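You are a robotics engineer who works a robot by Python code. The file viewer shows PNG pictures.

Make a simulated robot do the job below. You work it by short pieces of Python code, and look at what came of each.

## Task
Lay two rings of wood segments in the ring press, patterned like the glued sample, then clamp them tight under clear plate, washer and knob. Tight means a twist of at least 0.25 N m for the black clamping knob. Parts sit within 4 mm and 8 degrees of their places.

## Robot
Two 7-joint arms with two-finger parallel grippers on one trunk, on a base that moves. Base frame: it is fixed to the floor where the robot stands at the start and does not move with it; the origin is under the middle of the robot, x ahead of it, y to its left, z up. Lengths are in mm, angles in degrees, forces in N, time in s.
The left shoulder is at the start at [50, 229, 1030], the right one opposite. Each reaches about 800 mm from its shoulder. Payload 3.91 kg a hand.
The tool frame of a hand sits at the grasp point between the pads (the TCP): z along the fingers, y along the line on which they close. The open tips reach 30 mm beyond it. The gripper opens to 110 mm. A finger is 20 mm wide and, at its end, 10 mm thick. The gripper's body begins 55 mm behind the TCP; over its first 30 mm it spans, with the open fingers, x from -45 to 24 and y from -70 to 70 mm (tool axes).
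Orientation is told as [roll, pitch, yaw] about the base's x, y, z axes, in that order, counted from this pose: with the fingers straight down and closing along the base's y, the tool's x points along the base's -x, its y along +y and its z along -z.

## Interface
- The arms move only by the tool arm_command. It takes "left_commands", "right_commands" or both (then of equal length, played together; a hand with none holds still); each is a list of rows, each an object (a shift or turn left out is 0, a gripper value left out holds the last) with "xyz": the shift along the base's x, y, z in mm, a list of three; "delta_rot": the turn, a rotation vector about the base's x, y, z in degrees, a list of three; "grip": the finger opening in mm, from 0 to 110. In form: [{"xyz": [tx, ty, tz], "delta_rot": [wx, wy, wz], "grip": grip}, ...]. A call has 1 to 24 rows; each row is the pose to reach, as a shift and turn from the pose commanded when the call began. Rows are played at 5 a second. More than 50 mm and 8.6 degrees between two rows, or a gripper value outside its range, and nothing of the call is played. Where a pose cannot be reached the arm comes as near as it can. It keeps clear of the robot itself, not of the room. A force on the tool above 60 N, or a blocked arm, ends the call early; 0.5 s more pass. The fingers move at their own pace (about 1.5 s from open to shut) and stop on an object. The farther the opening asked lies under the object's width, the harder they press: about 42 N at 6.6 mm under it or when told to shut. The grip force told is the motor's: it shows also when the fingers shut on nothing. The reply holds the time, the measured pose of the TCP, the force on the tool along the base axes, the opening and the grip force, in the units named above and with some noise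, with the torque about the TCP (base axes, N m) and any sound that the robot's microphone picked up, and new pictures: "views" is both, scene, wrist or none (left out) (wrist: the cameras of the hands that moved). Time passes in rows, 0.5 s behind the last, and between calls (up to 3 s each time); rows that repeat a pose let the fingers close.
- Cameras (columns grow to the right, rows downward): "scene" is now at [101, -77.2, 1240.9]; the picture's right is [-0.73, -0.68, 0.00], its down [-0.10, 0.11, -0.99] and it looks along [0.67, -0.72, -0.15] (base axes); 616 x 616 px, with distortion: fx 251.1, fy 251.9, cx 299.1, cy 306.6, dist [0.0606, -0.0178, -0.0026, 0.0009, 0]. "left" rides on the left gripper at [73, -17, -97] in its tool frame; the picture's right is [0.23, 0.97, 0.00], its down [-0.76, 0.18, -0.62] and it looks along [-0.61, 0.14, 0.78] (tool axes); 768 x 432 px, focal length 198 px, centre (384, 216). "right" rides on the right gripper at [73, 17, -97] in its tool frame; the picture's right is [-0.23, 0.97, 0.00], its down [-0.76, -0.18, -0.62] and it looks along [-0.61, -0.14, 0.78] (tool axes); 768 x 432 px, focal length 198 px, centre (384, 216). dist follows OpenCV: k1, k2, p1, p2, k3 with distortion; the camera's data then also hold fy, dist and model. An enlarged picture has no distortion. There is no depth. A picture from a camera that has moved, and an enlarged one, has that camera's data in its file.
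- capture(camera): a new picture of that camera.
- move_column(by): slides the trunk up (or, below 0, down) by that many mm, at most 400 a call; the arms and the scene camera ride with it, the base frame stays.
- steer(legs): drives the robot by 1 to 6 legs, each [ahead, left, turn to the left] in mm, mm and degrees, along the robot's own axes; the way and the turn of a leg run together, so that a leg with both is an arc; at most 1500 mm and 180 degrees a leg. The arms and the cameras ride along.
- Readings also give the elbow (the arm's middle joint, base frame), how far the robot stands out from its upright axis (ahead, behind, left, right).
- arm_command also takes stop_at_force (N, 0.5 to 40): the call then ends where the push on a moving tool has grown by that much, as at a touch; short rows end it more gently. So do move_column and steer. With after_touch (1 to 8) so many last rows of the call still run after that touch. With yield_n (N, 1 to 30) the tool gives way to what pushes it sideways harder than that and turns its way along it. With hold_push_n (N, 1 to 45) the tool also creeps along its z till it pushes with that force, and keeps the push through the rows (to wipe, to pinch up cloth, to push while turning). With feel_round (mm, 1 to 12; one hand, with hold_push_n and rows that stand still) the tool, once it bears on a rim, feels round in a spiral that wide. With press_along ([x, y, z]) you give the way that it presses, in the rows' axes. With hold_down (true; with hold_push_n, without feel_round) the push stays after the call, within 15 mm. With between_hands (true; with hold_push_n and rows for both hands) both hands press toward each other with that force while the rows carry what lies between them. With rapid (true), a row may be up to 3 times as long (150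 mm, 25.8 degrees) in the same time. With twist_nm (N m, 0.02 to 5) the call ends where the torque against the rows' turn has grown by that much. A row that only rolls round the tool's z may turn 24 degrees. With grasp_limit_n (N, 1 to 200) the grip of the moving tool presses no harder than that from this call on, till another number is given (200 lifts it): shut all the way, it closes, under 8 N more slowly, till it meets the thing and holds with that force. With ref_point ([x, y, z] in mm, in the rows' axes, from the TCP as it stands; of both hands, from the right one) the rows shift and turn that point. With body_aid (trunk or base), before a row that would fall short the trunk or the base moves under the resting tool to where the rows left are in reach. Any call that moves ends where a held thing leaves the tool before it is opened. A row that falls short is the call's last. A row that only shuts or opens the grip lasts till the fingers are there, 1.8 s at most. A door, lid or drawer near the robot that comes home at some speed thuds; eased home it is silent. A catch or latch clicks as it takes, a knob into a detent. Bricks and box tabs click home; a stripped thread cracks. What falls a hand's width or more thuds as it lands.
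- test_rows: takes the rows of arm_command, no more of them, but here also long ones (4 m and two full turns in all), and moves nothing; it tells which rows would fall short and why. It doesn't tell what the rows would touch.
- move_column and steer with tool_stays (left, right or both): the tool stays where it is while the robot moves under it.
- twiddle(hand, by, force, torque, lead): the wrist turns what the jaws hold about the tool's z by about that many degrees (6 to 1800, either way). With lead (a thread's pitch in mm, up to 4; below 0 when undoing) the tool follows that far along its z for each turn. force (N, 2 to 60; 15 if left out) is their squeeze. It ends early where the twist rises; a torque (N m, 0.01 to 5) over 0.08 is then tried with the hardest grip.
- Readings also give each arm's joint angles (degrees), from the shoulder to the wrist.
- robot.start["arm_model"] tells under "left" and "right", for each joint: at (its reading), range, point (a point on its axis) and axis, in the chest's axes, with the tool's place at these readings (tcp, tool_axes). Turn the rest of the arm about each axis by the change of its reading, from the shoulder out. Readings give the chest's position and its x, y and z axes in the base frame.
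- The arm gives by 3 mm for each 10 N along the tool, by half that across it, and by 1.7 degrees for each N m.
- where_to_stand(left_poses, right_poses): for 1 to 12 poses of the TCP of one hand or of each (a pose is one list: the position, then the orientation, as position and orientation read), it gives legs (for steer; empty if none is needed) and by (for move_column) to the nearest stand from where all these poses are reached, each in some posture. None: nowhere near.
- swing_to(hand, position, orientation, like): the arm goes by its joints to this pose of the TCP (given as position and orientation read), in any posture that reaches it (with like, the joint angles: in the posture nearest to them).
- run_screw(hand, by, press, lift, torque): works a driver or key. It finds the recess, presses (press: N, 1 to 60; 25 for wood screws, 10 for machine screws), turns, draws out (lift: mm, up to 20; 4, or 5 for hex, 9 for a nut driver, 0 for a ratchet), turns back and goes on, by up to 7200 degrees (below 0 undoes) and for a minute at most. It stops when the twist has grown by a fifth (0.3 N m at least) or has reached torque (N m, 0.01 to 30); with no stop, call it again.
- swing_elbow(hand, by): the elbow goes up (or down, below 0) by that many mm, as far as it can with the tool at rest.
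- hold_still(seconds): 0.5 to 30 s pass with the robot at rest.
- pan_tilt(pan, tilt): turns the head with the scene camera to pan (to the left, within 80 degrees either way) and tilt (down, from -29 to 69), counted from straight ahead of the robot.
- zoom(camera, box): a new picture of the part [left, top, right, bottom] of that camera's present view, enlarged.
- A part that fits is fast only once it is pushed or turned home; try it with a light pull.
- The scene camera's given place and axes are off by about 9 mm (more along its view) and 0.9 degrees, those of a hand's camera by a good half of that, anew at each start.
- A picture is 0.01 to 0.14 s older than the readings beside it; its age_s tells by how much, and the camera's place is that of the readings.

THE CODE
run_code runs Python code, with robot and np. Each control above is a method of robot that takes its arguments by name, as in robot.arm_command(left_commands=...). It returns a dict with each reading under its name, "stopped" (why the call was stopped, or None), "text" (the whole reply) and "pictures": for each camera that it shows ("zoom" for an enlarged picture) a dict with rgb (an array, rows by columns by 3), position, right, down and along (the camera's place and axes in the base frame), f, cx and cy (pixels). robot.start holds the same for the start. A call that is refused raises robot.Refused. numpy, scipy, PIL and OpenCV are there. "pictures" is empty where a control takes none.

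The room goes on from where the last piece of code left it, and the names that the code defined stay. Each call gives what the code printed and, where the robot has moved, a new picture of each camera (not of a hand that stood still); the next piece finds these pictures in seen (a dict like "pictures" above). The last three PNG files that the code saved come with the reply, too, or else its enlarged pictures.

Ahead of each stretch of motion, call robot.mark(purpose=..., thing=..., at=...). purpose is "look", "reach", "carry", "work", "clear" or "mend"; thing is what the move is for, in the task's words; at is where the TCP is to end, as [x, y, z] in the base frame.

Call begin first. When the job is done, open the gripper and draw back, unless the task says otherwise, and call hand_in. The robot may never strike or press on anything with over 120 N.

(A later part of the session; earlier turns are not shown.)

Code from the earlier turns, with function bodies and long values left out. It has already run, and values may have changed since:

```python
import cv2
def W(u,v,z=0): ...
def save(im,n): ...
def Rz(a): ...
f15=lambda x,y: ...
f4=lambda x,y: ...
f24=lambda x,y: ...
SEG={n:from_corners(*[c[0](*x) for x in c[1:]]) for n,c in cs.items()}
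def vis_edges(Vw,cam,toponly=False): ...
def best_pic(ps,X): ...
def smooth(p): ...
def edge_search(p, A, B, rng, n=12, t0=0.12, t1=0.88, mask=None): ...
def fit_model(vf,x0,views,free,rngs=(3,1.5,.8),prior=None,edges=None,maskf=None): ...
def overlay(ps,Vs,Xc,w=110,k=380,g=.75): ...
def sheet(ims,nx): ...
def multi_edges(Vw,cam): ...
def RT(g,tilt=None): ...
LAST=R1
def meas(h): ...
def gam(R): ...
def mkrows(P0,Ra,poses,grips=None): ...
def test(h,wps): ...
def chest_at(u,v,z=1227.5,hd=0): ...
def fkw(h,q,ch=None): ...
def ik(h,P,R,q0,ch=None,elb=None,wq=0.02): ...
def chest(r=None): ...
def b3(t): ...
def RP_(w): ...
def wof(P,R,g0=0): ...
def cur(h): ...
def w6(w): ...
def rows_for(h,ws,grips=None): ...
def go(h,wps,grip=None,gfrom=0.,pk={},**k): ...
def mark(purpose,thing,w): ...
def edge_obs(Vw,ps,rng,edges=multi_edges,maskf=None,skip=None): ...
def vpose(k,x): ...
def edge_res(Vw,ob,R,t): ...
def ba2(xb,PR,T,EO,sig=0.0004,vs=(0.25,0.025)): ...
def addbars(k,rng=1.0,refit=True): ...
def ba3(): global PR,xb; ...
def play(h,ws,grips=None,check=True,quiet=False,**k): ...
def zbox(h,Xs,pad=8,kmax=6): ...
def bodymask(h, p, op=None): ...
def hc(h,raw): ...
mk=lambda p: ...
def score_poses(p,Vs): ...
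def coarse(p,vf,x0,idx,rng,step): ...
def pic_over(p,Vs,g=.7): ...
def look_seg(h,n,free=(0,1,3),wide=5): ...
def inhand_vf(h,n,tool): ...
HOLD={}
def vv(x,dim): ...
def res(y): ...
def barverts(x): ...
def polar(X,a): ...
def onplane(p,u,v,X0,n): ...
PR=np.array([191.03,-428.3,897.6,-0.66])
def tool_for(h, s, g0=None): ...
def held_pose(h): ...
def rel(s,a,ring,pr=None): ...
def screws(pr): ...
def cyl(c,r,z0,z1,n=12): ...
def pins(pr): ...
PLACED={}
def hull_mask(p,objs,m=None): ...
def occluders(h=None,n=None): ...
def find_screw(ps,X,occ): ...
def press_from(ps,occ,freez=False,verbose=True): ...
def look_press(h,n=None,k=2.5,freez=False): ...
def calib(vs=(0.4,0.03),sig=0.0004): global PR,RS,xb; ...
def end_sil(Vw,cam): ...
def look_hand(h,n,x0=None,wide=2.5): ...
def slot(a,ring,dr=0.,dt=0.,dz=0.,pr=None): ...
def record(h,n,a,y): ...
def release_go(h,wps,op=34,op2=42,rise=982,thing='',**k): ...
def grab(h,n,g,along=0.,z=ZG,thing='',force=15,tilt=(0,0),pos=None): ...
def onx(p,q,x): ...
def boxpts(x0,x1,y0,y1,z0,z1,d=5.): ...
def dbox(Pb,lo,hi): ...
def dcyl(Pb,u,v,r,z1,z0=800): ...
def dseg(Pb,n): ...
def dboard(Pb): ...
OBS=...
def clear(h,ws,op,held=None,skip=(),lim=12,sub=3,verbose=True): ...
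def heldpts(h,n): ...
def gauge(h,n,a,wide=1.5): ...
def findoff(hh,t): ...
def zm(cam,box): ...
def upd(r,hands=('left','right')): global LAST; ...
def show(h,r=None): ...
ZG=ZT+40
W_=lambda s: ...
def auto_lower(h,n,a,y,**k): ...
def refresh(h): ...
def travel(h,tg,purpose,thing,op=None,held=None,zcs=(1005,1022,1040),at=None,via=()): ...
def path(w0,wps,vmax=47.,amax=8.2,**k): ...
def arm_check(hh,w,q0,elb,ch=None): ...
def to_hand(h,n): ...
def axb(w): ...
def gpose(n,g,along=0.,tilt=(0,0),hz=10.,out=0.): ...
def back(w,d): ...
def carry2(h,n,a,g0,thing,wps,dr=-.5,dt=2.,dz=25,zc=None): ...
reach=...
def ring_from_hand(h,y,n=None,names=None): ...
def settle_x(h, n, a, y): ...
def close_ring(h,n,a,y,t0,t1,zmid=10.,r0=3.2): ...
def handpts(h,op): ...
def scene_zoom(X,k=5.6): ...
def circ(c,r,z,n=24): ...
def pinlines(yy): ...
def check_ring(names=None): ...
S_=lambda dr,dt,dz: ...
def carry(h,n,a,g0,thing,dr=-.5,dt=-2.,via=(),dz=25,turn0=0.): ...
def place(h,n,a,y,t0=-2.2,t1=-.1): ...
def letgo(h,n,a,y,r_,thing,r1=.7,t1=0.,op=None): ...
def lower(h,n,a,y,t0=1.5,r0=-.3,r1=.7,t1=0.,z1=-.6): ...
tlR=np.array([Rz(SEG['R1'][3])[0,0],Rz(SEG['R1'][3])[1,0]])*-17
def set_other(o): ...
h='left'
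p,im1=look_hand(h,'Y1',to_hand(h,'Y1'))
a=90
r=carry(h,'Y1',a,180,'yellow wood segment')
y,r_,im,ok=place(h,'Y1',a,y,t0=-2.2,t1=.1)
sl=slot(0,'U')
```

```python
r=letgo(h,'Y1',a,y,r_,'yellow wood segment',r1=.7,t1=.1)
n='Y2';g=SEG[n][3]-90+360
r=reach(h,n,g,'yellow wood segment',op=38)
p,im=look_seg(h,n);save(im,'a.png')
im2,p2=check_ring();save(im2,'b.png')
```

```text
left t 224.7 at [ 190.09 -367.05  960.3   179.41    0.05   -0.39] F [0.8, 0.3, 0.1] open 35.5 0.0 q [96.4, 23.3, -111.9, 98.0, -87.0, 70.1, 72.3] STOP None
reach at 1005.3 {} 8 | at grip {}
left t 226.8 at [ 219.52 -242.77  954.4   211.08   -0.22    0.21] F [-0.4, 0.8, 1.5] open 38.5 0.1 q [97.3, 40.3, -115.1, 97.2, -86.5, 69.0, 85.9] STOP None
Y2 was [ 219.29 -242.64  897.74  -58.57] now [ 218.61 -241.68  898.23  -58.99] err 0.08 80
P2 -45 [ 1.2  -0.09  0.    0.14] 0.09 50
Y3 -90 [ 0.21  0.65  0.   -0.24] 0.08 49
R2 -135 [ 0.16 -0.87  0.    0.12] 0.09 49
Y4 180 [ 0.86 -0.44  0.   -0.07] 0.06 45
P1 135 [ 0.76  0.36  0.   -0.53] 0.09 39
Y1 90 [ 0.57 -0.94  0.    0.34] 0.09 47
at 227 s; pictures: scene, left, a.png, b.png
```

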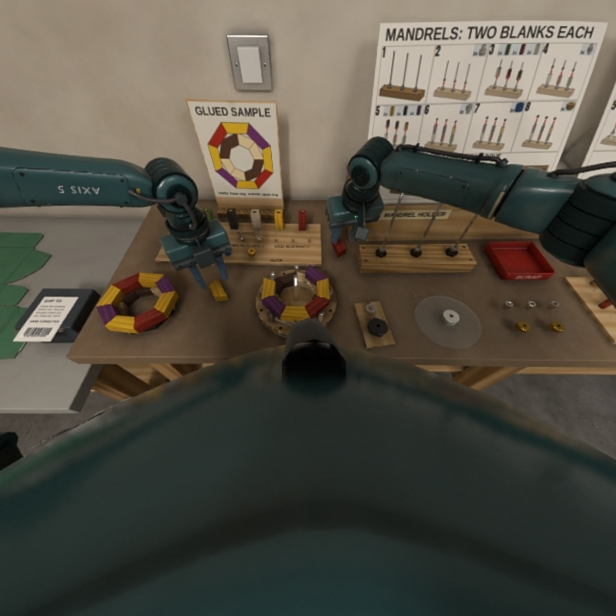

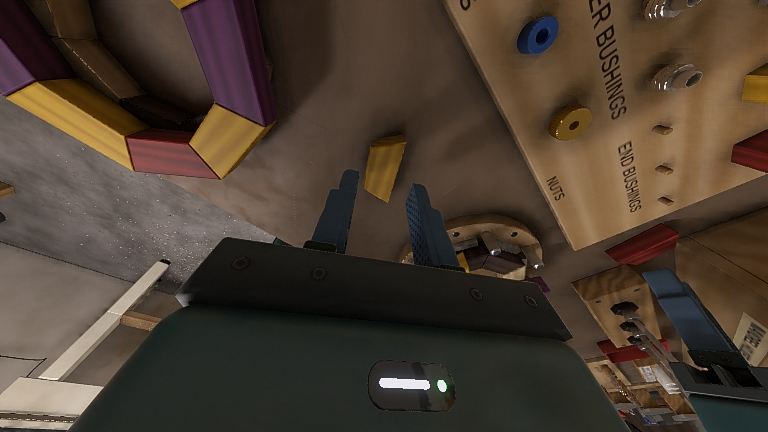

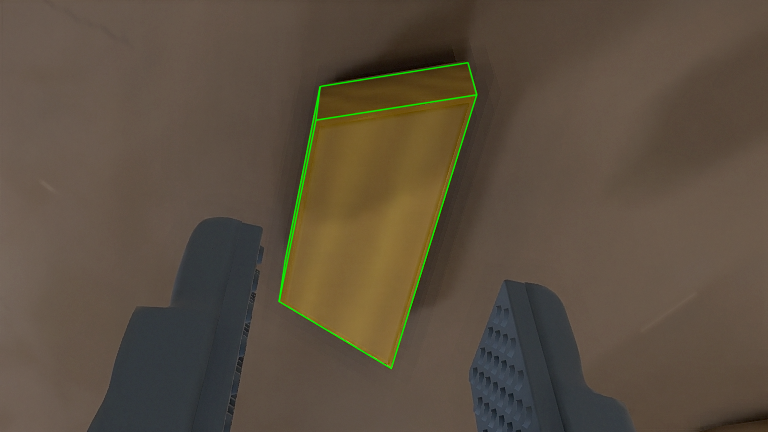

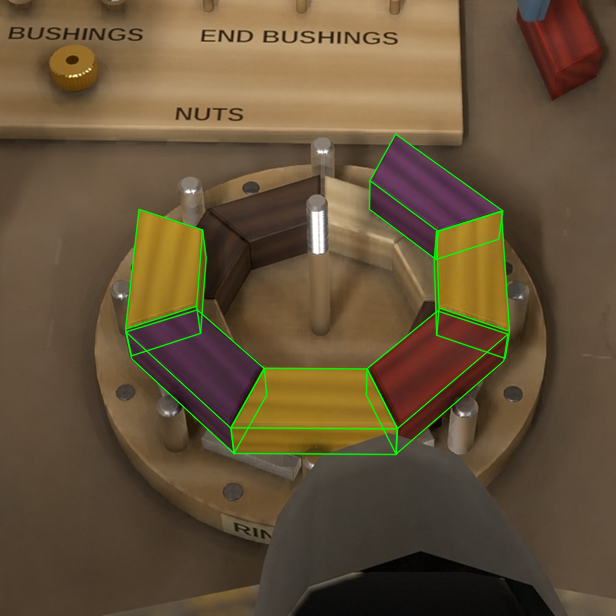

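```python
g=SEG[n][3]-90+360
r=grab(h,n,g,z=ZG+.7,thing='yellow wood segment')
p,im=look_hand(h,n,to_hand(h,n));save(im,'a.png')
assert 23.5<LAST[h+'_opening']<27
a=0
r=carry(h,n,a,270,'yellow wood segment',dt=2)
y,r_,im=gauge(h,n,a);save(im,'b.png');print(y)
```

```text
left t 229.3 at [ 218.4  -243.25  921.    211.06   -0.18    0.21] F [0.1, 0.5, 2.7] open 25.4 11.9 q [93.6, 39.2, -116.2, 95.5, -89.3, 65.9, 86.4] STOP None
Y2 in hand was [ 1.1   0.   22.76 90.  ] now [ 1.17  0.   22.68 90.  ] err 0.04 19
carry at 997.9077949290504 {'P2': 5.3} 10
left t 231.9 at [ 247.84 -427.37  983.7   269.5     0.25   -0.  ] F [0.0, 0.1, 0.3] open 25.4 12.3 q [98.0, 9.2, -111.3, 76.6, -77.2, 73.0, 153.3] STOP None
Y2 in hand was [ 1.17  0.   22.68 90.  ] now [ 1.21  0.   22.61 90.  ] err 0.03 19
press [ 189.75 -427.1   897.44   -0.72] d [-0.22  0.36 -0.1  -0.05] screws [0, 1] rms 0.01
rel (out,along,up,yaw) [-0.56  1.76 24.96  0.21]
[ 189.75 -427.1   897.44   -0.72]
at 232 s; pictures: scene, left, a.png, b.png
```

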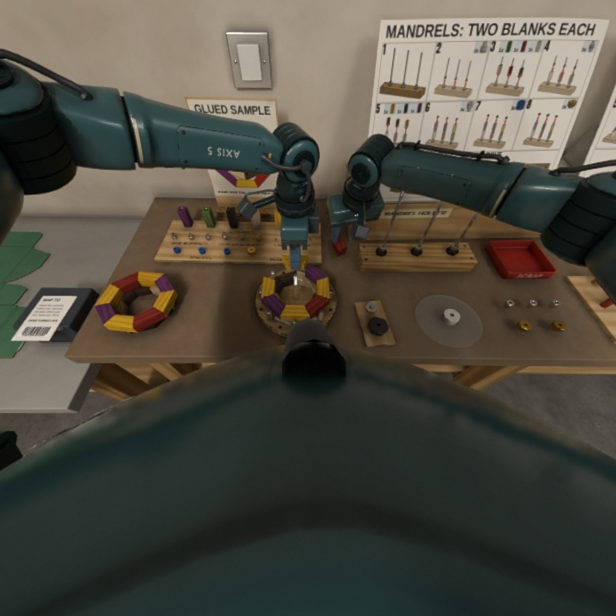

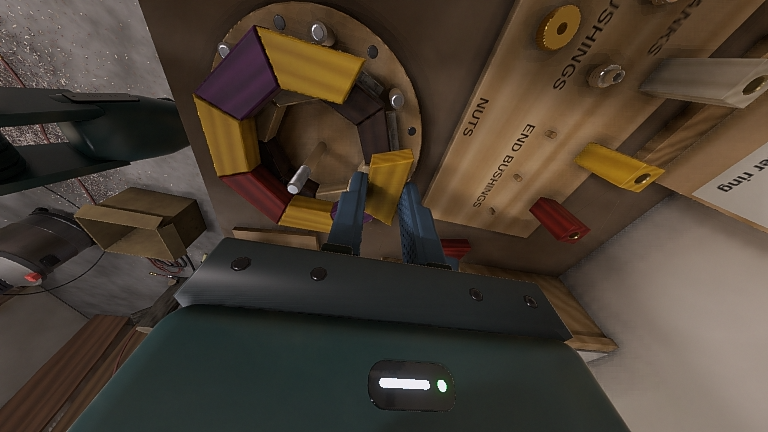

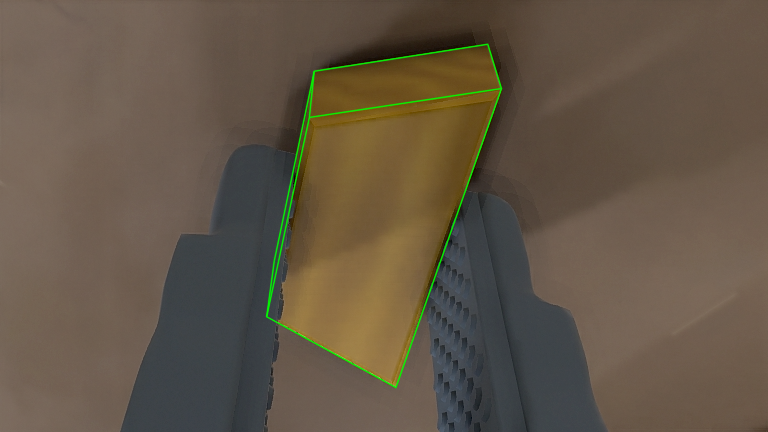

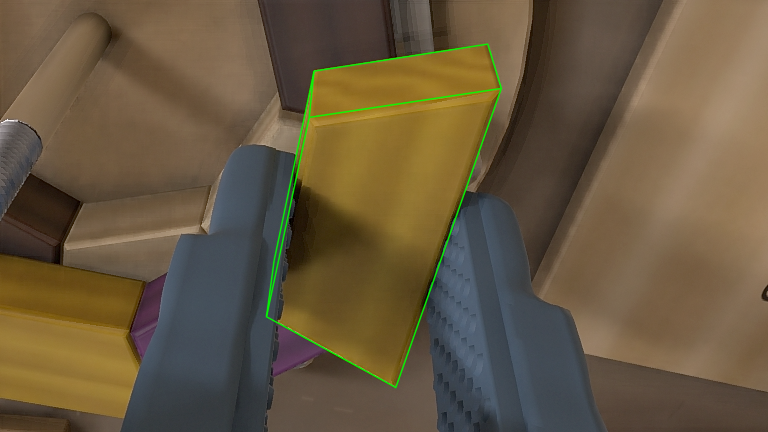

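```python
y,r_,im,ok=place(h,n,a,y,t0=2.2,t1=-.1);save(im,'a.png')
```

```text
left t 233.4 at [ 248.63 -428.05  959.1   269.41    0.24    0.1 ] F [-1.5, 1.6, 2.8] open 25.4 12.9 q [95.4, 8.3, -112.4, 74.7, -78.7, 71.0, 152.7] STOP None
Y2 in hand was [ 1.21  0.   22.61 90.  ] now [ 1.24  0.   22.57 90.  ] err 0.03 19
press [ 188.83 -427.3   897.04   -0.71] d [-1.13  0.16 -0.49 -0.04] screws [0, 1] rms 0.01
rel (out,along,up,yaw) [1.11 1.33 0.79 0.12]
seated [ 0.69  0.   23.36] [ 1.11  0.79 -0.    0.12]
ok True
at 233 s; pictures: scene, left, a.png
```

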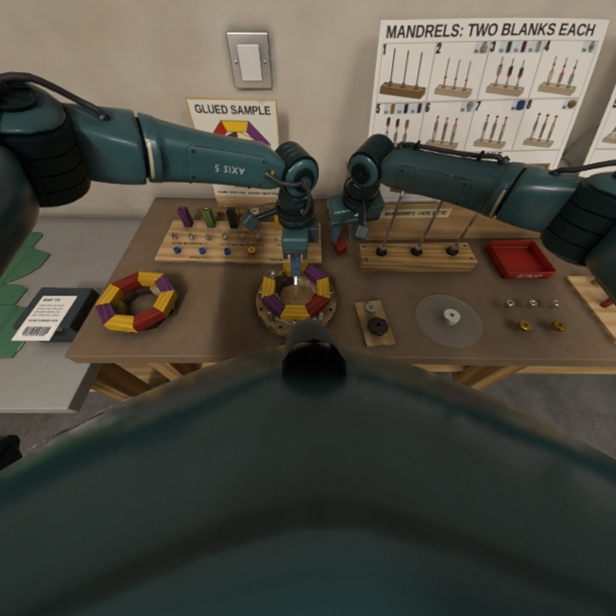

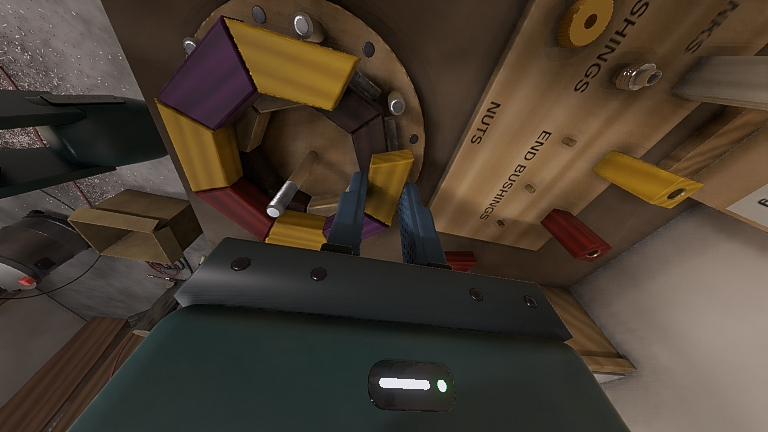

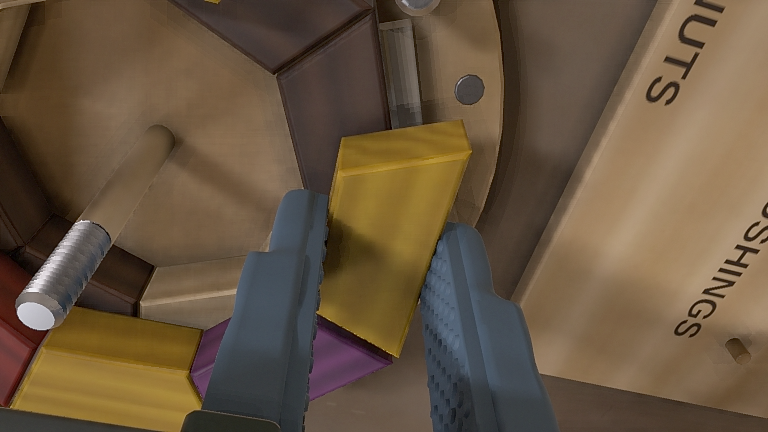

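```python
r=letgo(h,'Y2',a,y,r_,'yellow wood segment',r1=.7,t1=-.4)
c=cur(h);tg=np.array([200,-170,1030,180,0,0.])
up=c.copy();up[2]=1015
ws=path(c,[up,tg]);print(len(ws));clear(h,ws[1:],36)
print(robot.test_rows(left_commands=rows_for(h,ws))['text'][:300])
mark('clear','yellow wood segment',tg);r=play(h,ws)
im2,p2=check_ring();save(im2,'b.png')
refresh('right');set_other('left');h='right';n='R1';print(cur(h))
p,im=look_seg(h,n);save(im,'a.png')
```

```text
left t 234.8 at [ 249.72 -429.01  961.5   269.5     0.31    0.06] F [0.0, 0.0, 0.5] open 35.4 0.1 q [95.6, 8.2, -112.3, 74.7, -78.5, 71.2, 152.9] STOP None
14
clearance {}
every row is in reach
left t 238.0 at [ 198.62 -171.43 1029.7   179.68   -0.01    0.25] F [0.0, 0.4, 0.2] open 35.4 0.0 q [105.4, 54.8, -110.8, 104.3, -83.2, 80.2, 46.7] STOP None
P2 -45 [ 1.3  -0.22  0.    0.3 ] 0.15 49
Y3 -90 [ 0.27  0.62  0.   -0.29] 0.08 50
R2 -135 [ 0.24 -0.86  0.    0.15] 0.09 47
Y4 180 [ 0.91 -0.34  0.   -0.35] 0.1 49
P1 135 [ 0.51  0.19  0.   -0.02] 0.06 40
Y1 90 [ 0.47 -0.94  0.    0.25] 0.08 47
Y2 0 [ 1.88  0.97  0.   -0.04] 0.16 50
[ 349.34 -547.79  956.     12.44    3.39  -16.5 ]
R1 was [ 369.85 -543.19  898.23  102.51] now [ 370.13 -542.69  898.23  102.52] err 0.08 82
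at 238 s; pictures: scene, left, b.png, a.png
```

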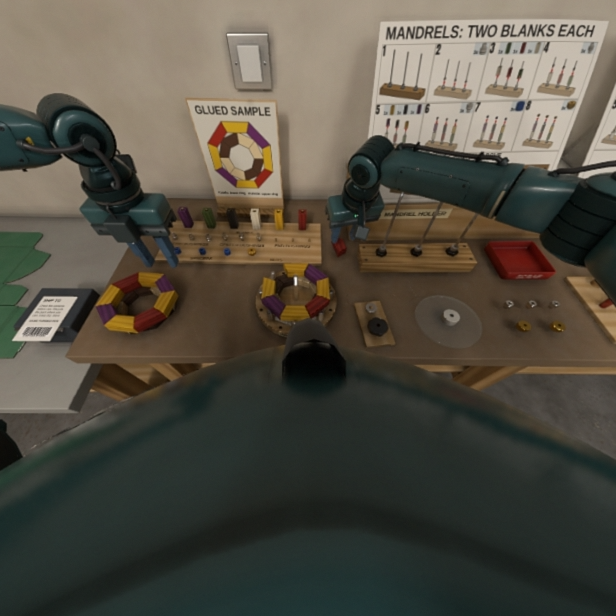

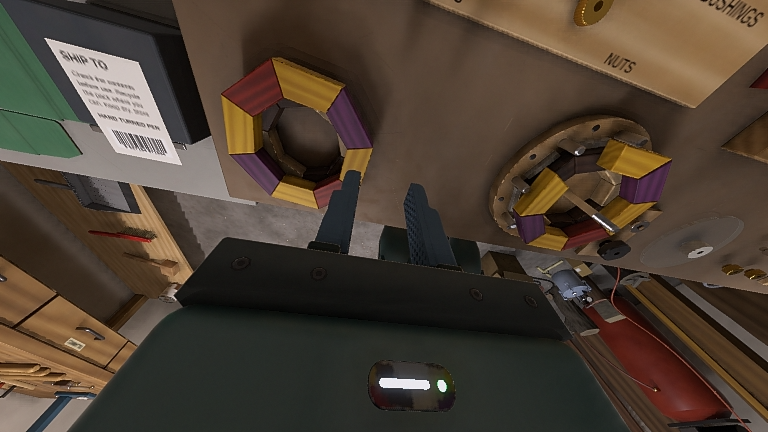

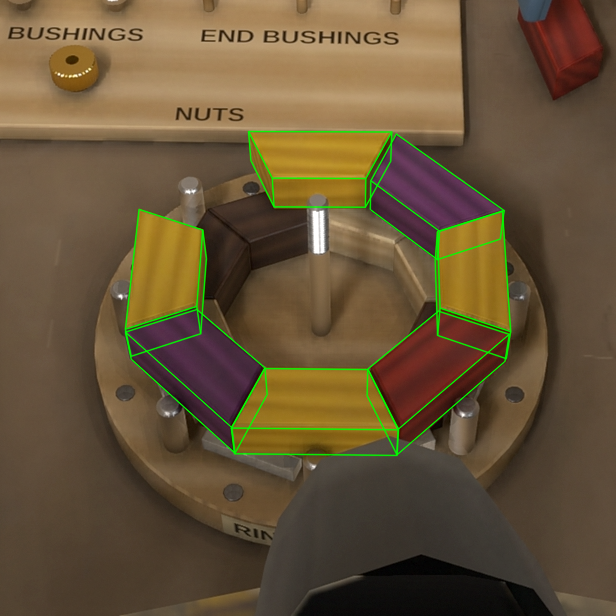

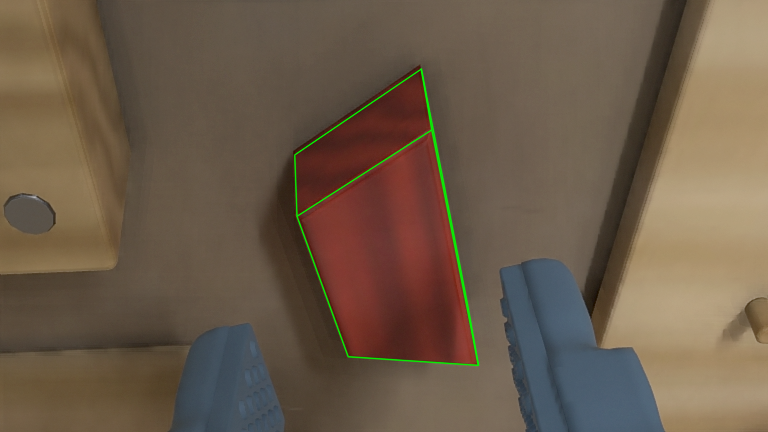

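```python
p=hc('left',zbox('left',cyl(W(*PR[:3]),85,897,960),pad=4));save(p['rgb'],'a.png')
p3=scene_zoom(W(*PR[:3])+W(50,20,30)-W(0,0,0),k=6);save(cv2.resize(p3['rgb'][150:450,150:450],None,fx=3,fy=3,interpolation=cv2.INTER_CUBIC),'b.png')
```

```text
at 238 s; pictures: a.png, b.png
```

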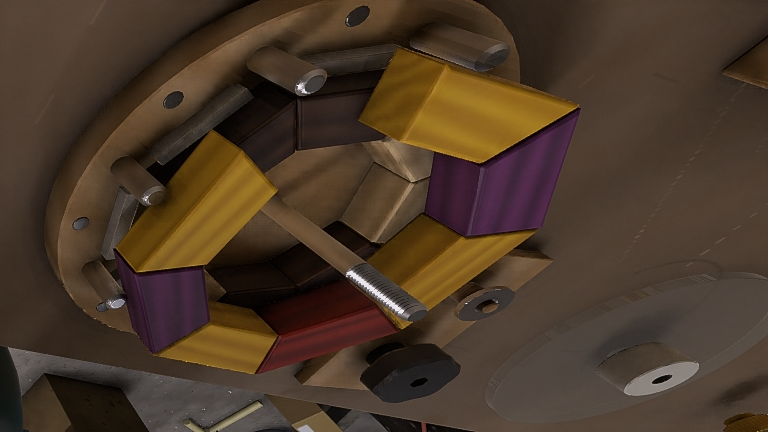

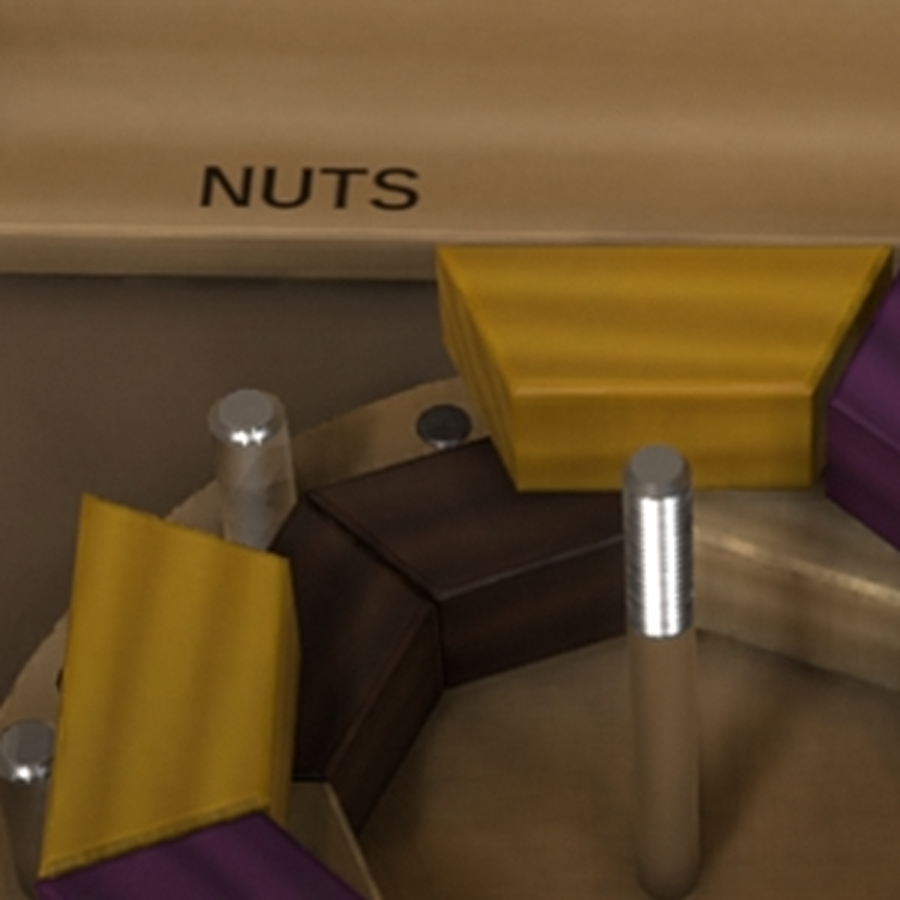

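```python
print(tlR)
g=SEG[n][3]-90
w=gpose(n,g,tilt=tlR,hz=11);print(w);clear(h,np.array([cur(h),w]),38,skip=[n])
r=grab(h,n,None,pos=w,thing='red wood segment')
p,im=look_hand(h,n,to_hand(h,n));save(im,'a.png');print(HOLD[h])
a=45
tg=tool_for(h,slot(a,'U',3,0,25),-45);print(tg,tool_for(h,slot(a,'U',0,0,0),-45))
```

```text
[  3.65 -16.6 ]
[ 361.57 -544.57  919.22   12.52    3.65  -16.6 ]
clearance {'riser': 8.1, 'holder': 7.7}
right t 240.5 at [ 362.76 -543.74  919.1    12.4     3.58  -16.53] F [-0.7, 0.2, 0.0] open 25.6 12.1 q [76.0, 19.6, -89.4, 64.2, 70.0, -66.7, 35.9] STOP None
R1 in hand was [-1.03  0.   22.13 90.  ] now [-0.19  0.   19.75 90.  ] err 0.01 20
[-0.19  0.   19.75 90.    0.   16.92]
[ 229.92 -380.14  980.07  -45.67  -12.1   -11.82] [ 227.77 -382.24  955.07  -45.67  -12.1   -11.82]
at 241 s; pictures: scene, right, a.png
```

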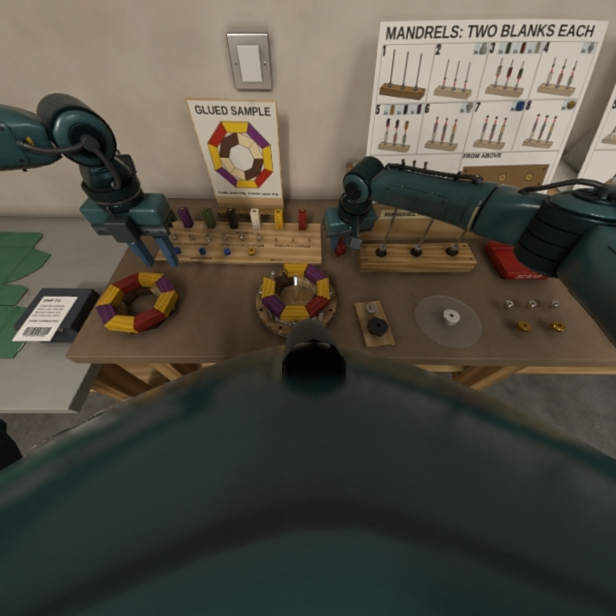

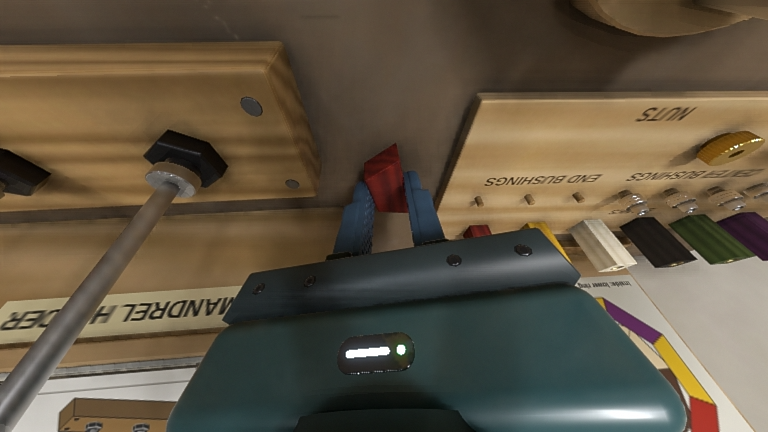

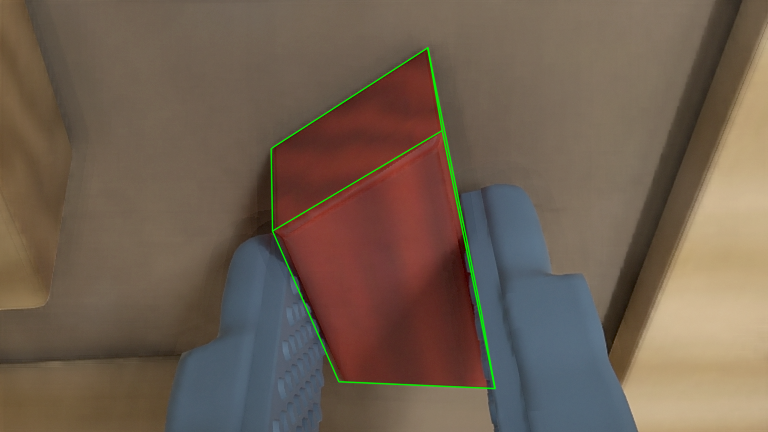

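```python
c=cur(h)
w1=c.copy();w1[2]+=8;w1[0]-=1.5
w2=back(c,60)
w3=back(c,100);w3[2]=1015
print(w2,w3)
clear(h,np.array([tg,tool_for(h,slot(a,'U',.6,0,0),-45)]),25.6,skip=[n],lim=14)
clear(h,np.array([tool_for(h,slot(a,'U',.6,0,0),-45)]*2),35,skip=[n],lim=14)
ov=tg.copy();ov[2]=1012
ws=path(c,[w2,w3,ov,tg]);cl=clear(h,ws[ws[:,2]>c[2]+12],26,heldpts(h,n),skip=[n],lim=16);print(len(ws))
print(robot.test_rows(right_commands=rows_for(h,ws))['text'][:300])
```

```text
[ 345.7  -547.43  976.5    12.4     3.58  -16.53] [ 334.33 -549.89 1015.     12.4     3.58  -16.53]
clearance {'pins': 0.4, 'Y1': 9.1, 'Y2': 8.4, 'D2': 5.9, 'D3': 7.9}
clearance {'pins': 0.4, 'Y1': 10.1, 'Y2': 9.6, 'D2': 5.9, 'D3': 7.9}
clearance {'riser': 13.7, 'holder': 15.7, 'Y2': 5.3, 'Y1': 5.4}
12
every row is in reach
at 241 s; pictures: scene
```

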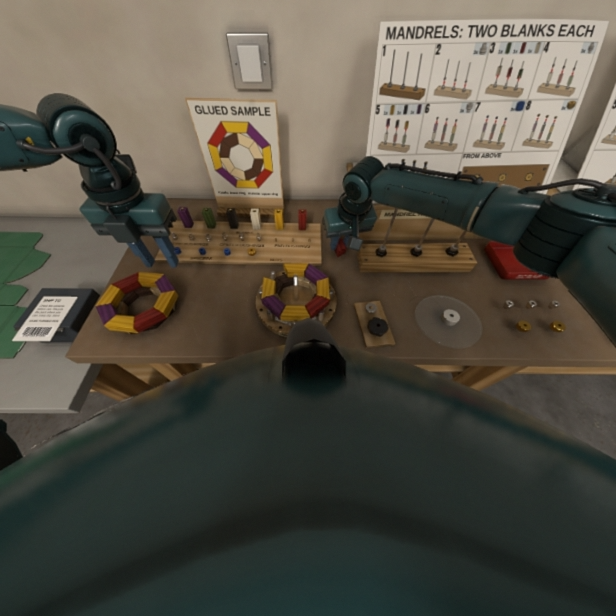

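```python
mark('carry','red wood segment',tool_for(h,slot(a,'U'),-45));r=play(h,ws)
y,r_,im=gauge(h,n,a);save(im,'a.png')
im,p=ring_from_hand(h,y,n,['Y1','Y2','P1','P2']);save(im,'b.png')
im2,p2=check_ring(['Y1','Y2']);save(im2,'c.png')
```

```text
right t 243.3 at [ 228.62 -380.45  980.    -45.51  -11.88  -11.9 ] F [-0.2, 0.1, 0.6] open 25.6 11.9 q [80.5, -3.7, -90.0, 72.4, 66.5, -96.6, 121.4] STOP None
R1 in hand was [-0.19  0.   19.75 90.  ] now [-0.12  0.   19.73 90.  ] err 0.01 20
press [ 189.45 -427.41  897.13   -0.65] d [-0.51  0.05 -0.4   0.02] screws [1, 2, 3] rms 0.06
rel (out,along,up,yaw) [ 2.25  0.39 25.32  0.16]
Y1 90 [-0.35 -0.49  0.    0.02] 0.11 44
Y2 0 [ 1.48 -0.42  0.   -0.06] 0.02 10
P1 135 [ 0.19 -0.43  0.    0.48] 0.08 51
P2 -45 [ 1.99 -1.25  0.    0.39] 0.07 15
Y1 90 [ 0.53 -0.95  0.    0.5 ] 0.07 45
Y2 0 [ 1.63 -1.11  0.    0.1 ] 0.04 40
at 243 s; pictures: scene, right, a.png, b.png, c.png
```

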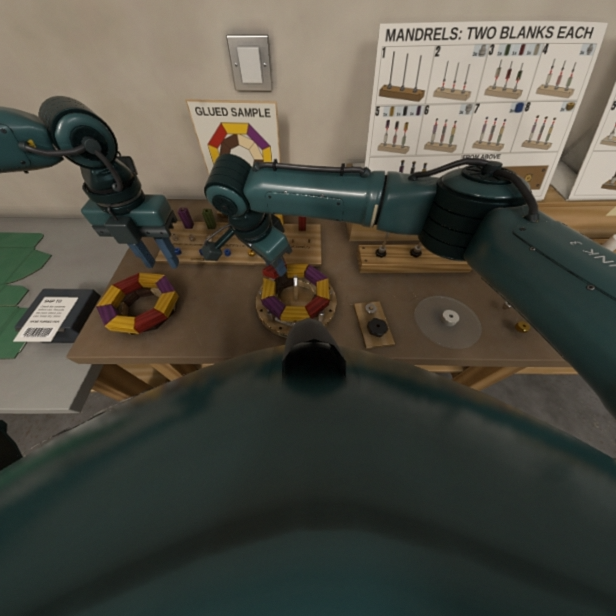

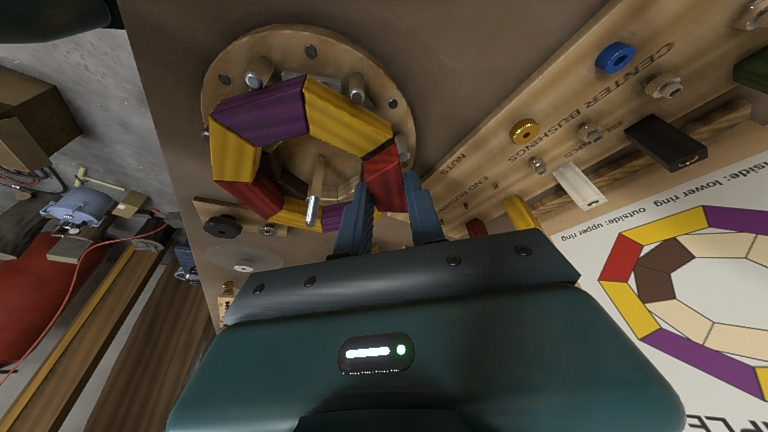

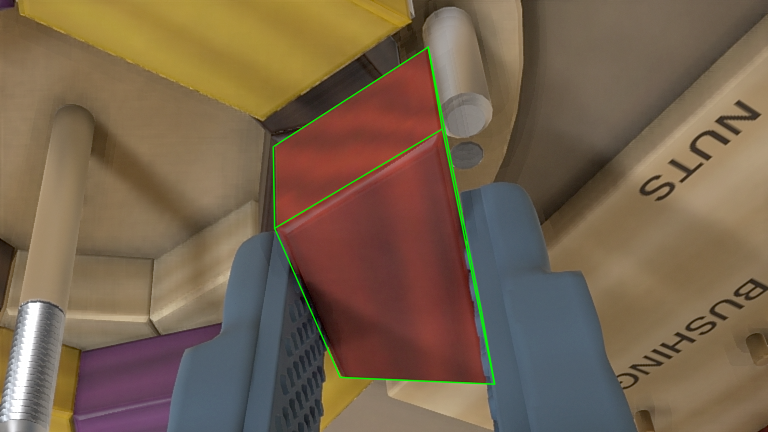

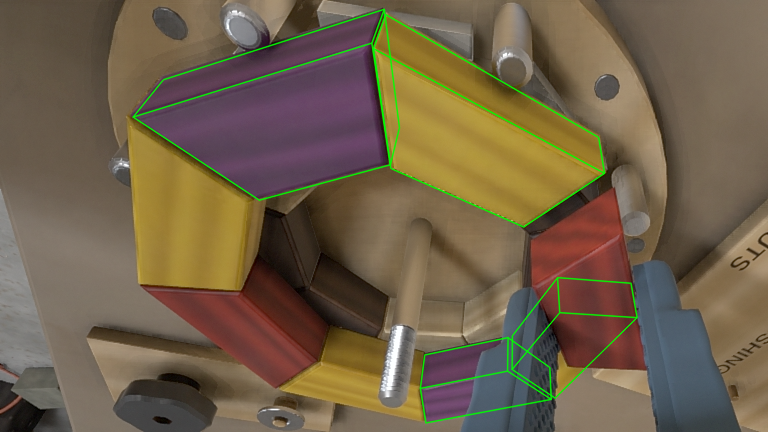

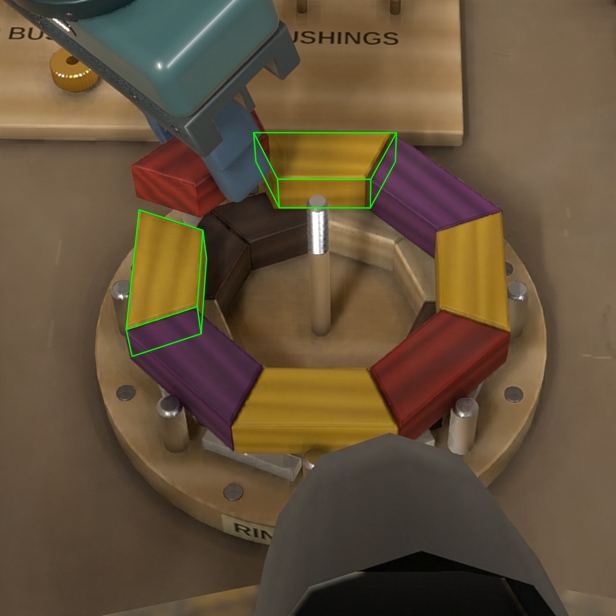

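```python
p4=scene_zoom(W(*PR[:3])+W(50,20,30)-W(0,0,0),k=6)
A=np.hstack([cv2.resize(q['rgb'][180:360,230:520],None,fx=2.6,fy=2.6,interpolation=cv2.INTER_CUBIC) for q in (p3,p4)]);save(A,'b.png')
pl=hc('left',zbox('left',cyl(W(*PR[:3]),85,897,960),pad=4));save(pl['rgb'],'a.png')
```

```text
at 243 s; pictures: b.png, a.png
```

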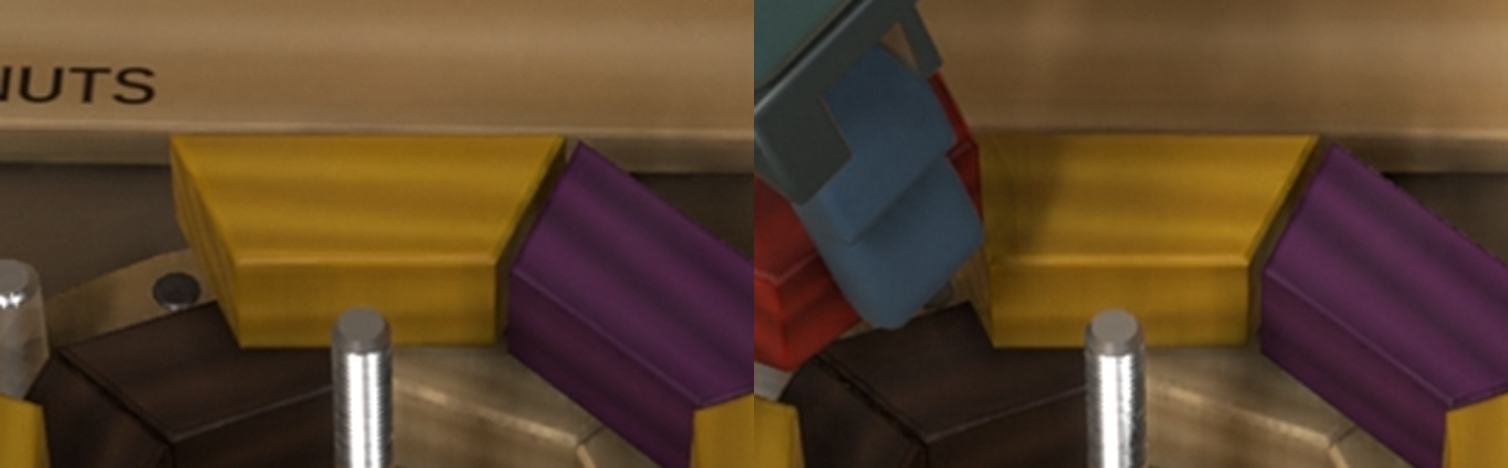

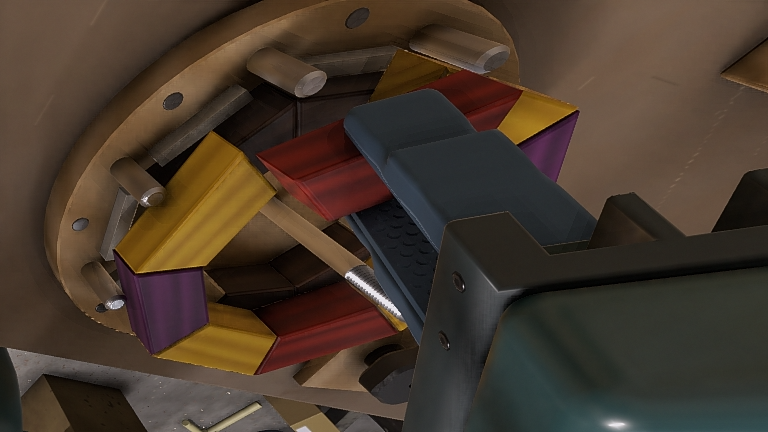

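```python
y,r_=close_ring(h,n,a,y,-.3,-.45,zmid=10.,r0=4.0)
pl=hc('left',zbox('left',cyl(W(*PR[:3]),85,897,960),pad=4));save(pl['rgb'],'a.png')
p4=scene_zoom(W(*PR[:3])+[0,0,25]);save(p4['rgb'],'b.png')
```

```text
right t 245.7 at [ 230.01 -382.64  956.1   -45.44  -12.45  -11.86] F [-0.2, -0.1, 6.6] open 25.6 12.2 q [79.8, -3.8, -92.8, 71.6, 66.5, -94.1, 121.8] STOP None
R1 in hand was [-0.12  0.   19.73 90.  ] now [-1.74  0.   19.72 90.  ] err 0.03 13
press [ 191.26 -427.47  897.28   -0.69] d [ 1.29 -0.01 -0.25 -0.02] screws [1, 2, 3] rms 0.04
rel (out,along,up,yaw) [ 0.34 -2.48  1.79  0.21]
at 246 s; pictures: scene, right, a.png, b.png
```

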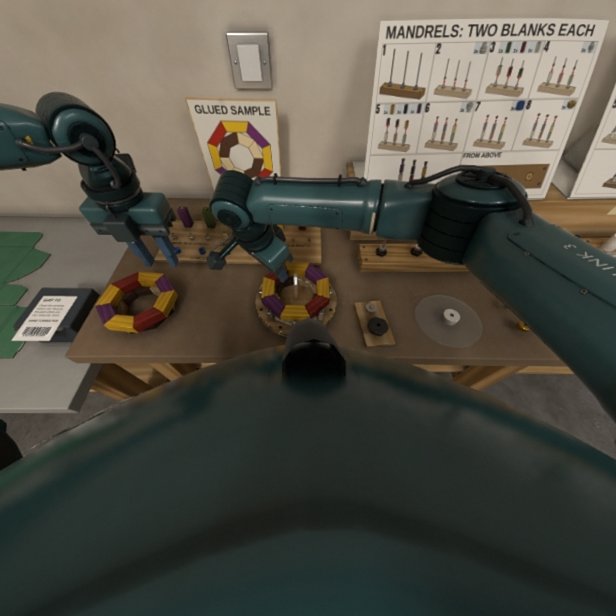

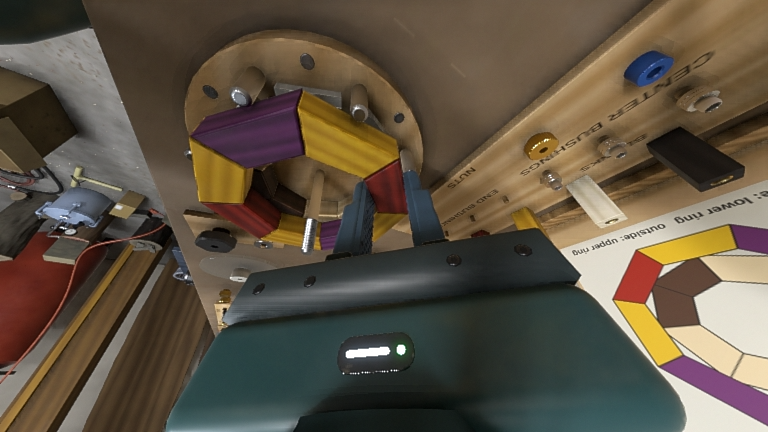

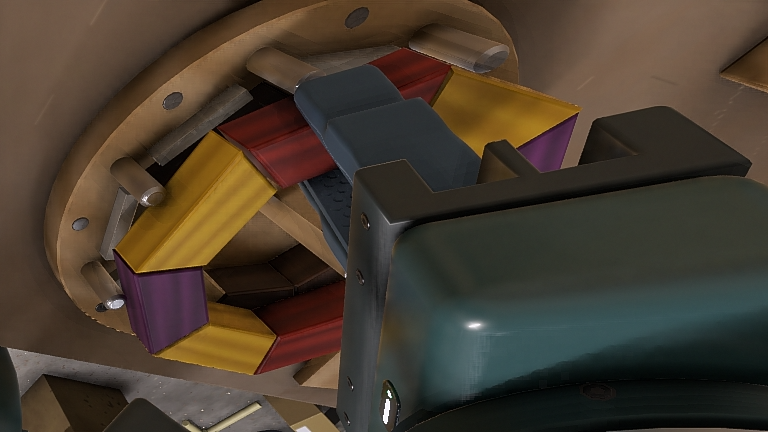

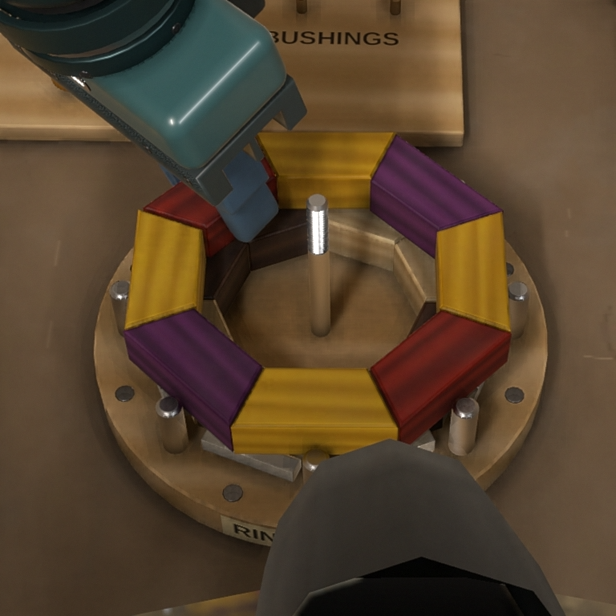

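```python
c=cur(h);mark('clear','red wood segment',c+[0,0,60,0,0,0])
r=play(h,np.array([c+[0,0,.8,0,0,0],c+[0,0,3,0,0,0]]),[35,35],check=False)
SEG[n]=slot(a,'U',.5,-.5,0);PLACED[n]=a
pl=hc('left',zbox('left',cyl(W(*PR[:3]),85,897,960),pad=4));save(pl['rgb'],'a.png')
pp=scene_zoom(W(140,-757,890),k=6);save(pp['rgb'],'b.png')
pk=scene_zoom(W(138,-596,900),k=6);save(pk['rgb'],'c.png')
```

```text
right t 247.7 at [ 229.19 -382.45  957.    -45.42  -12.42  -11.86] F [0.0, -0.3, 0.1] open 35.1 0.1 q [79.8, -3.7, -92.6, 71.8, 66.5, -94.3, 121.8] STOP None
at 248 s; pictures: scene, right, a.png, b.png, c.png
```

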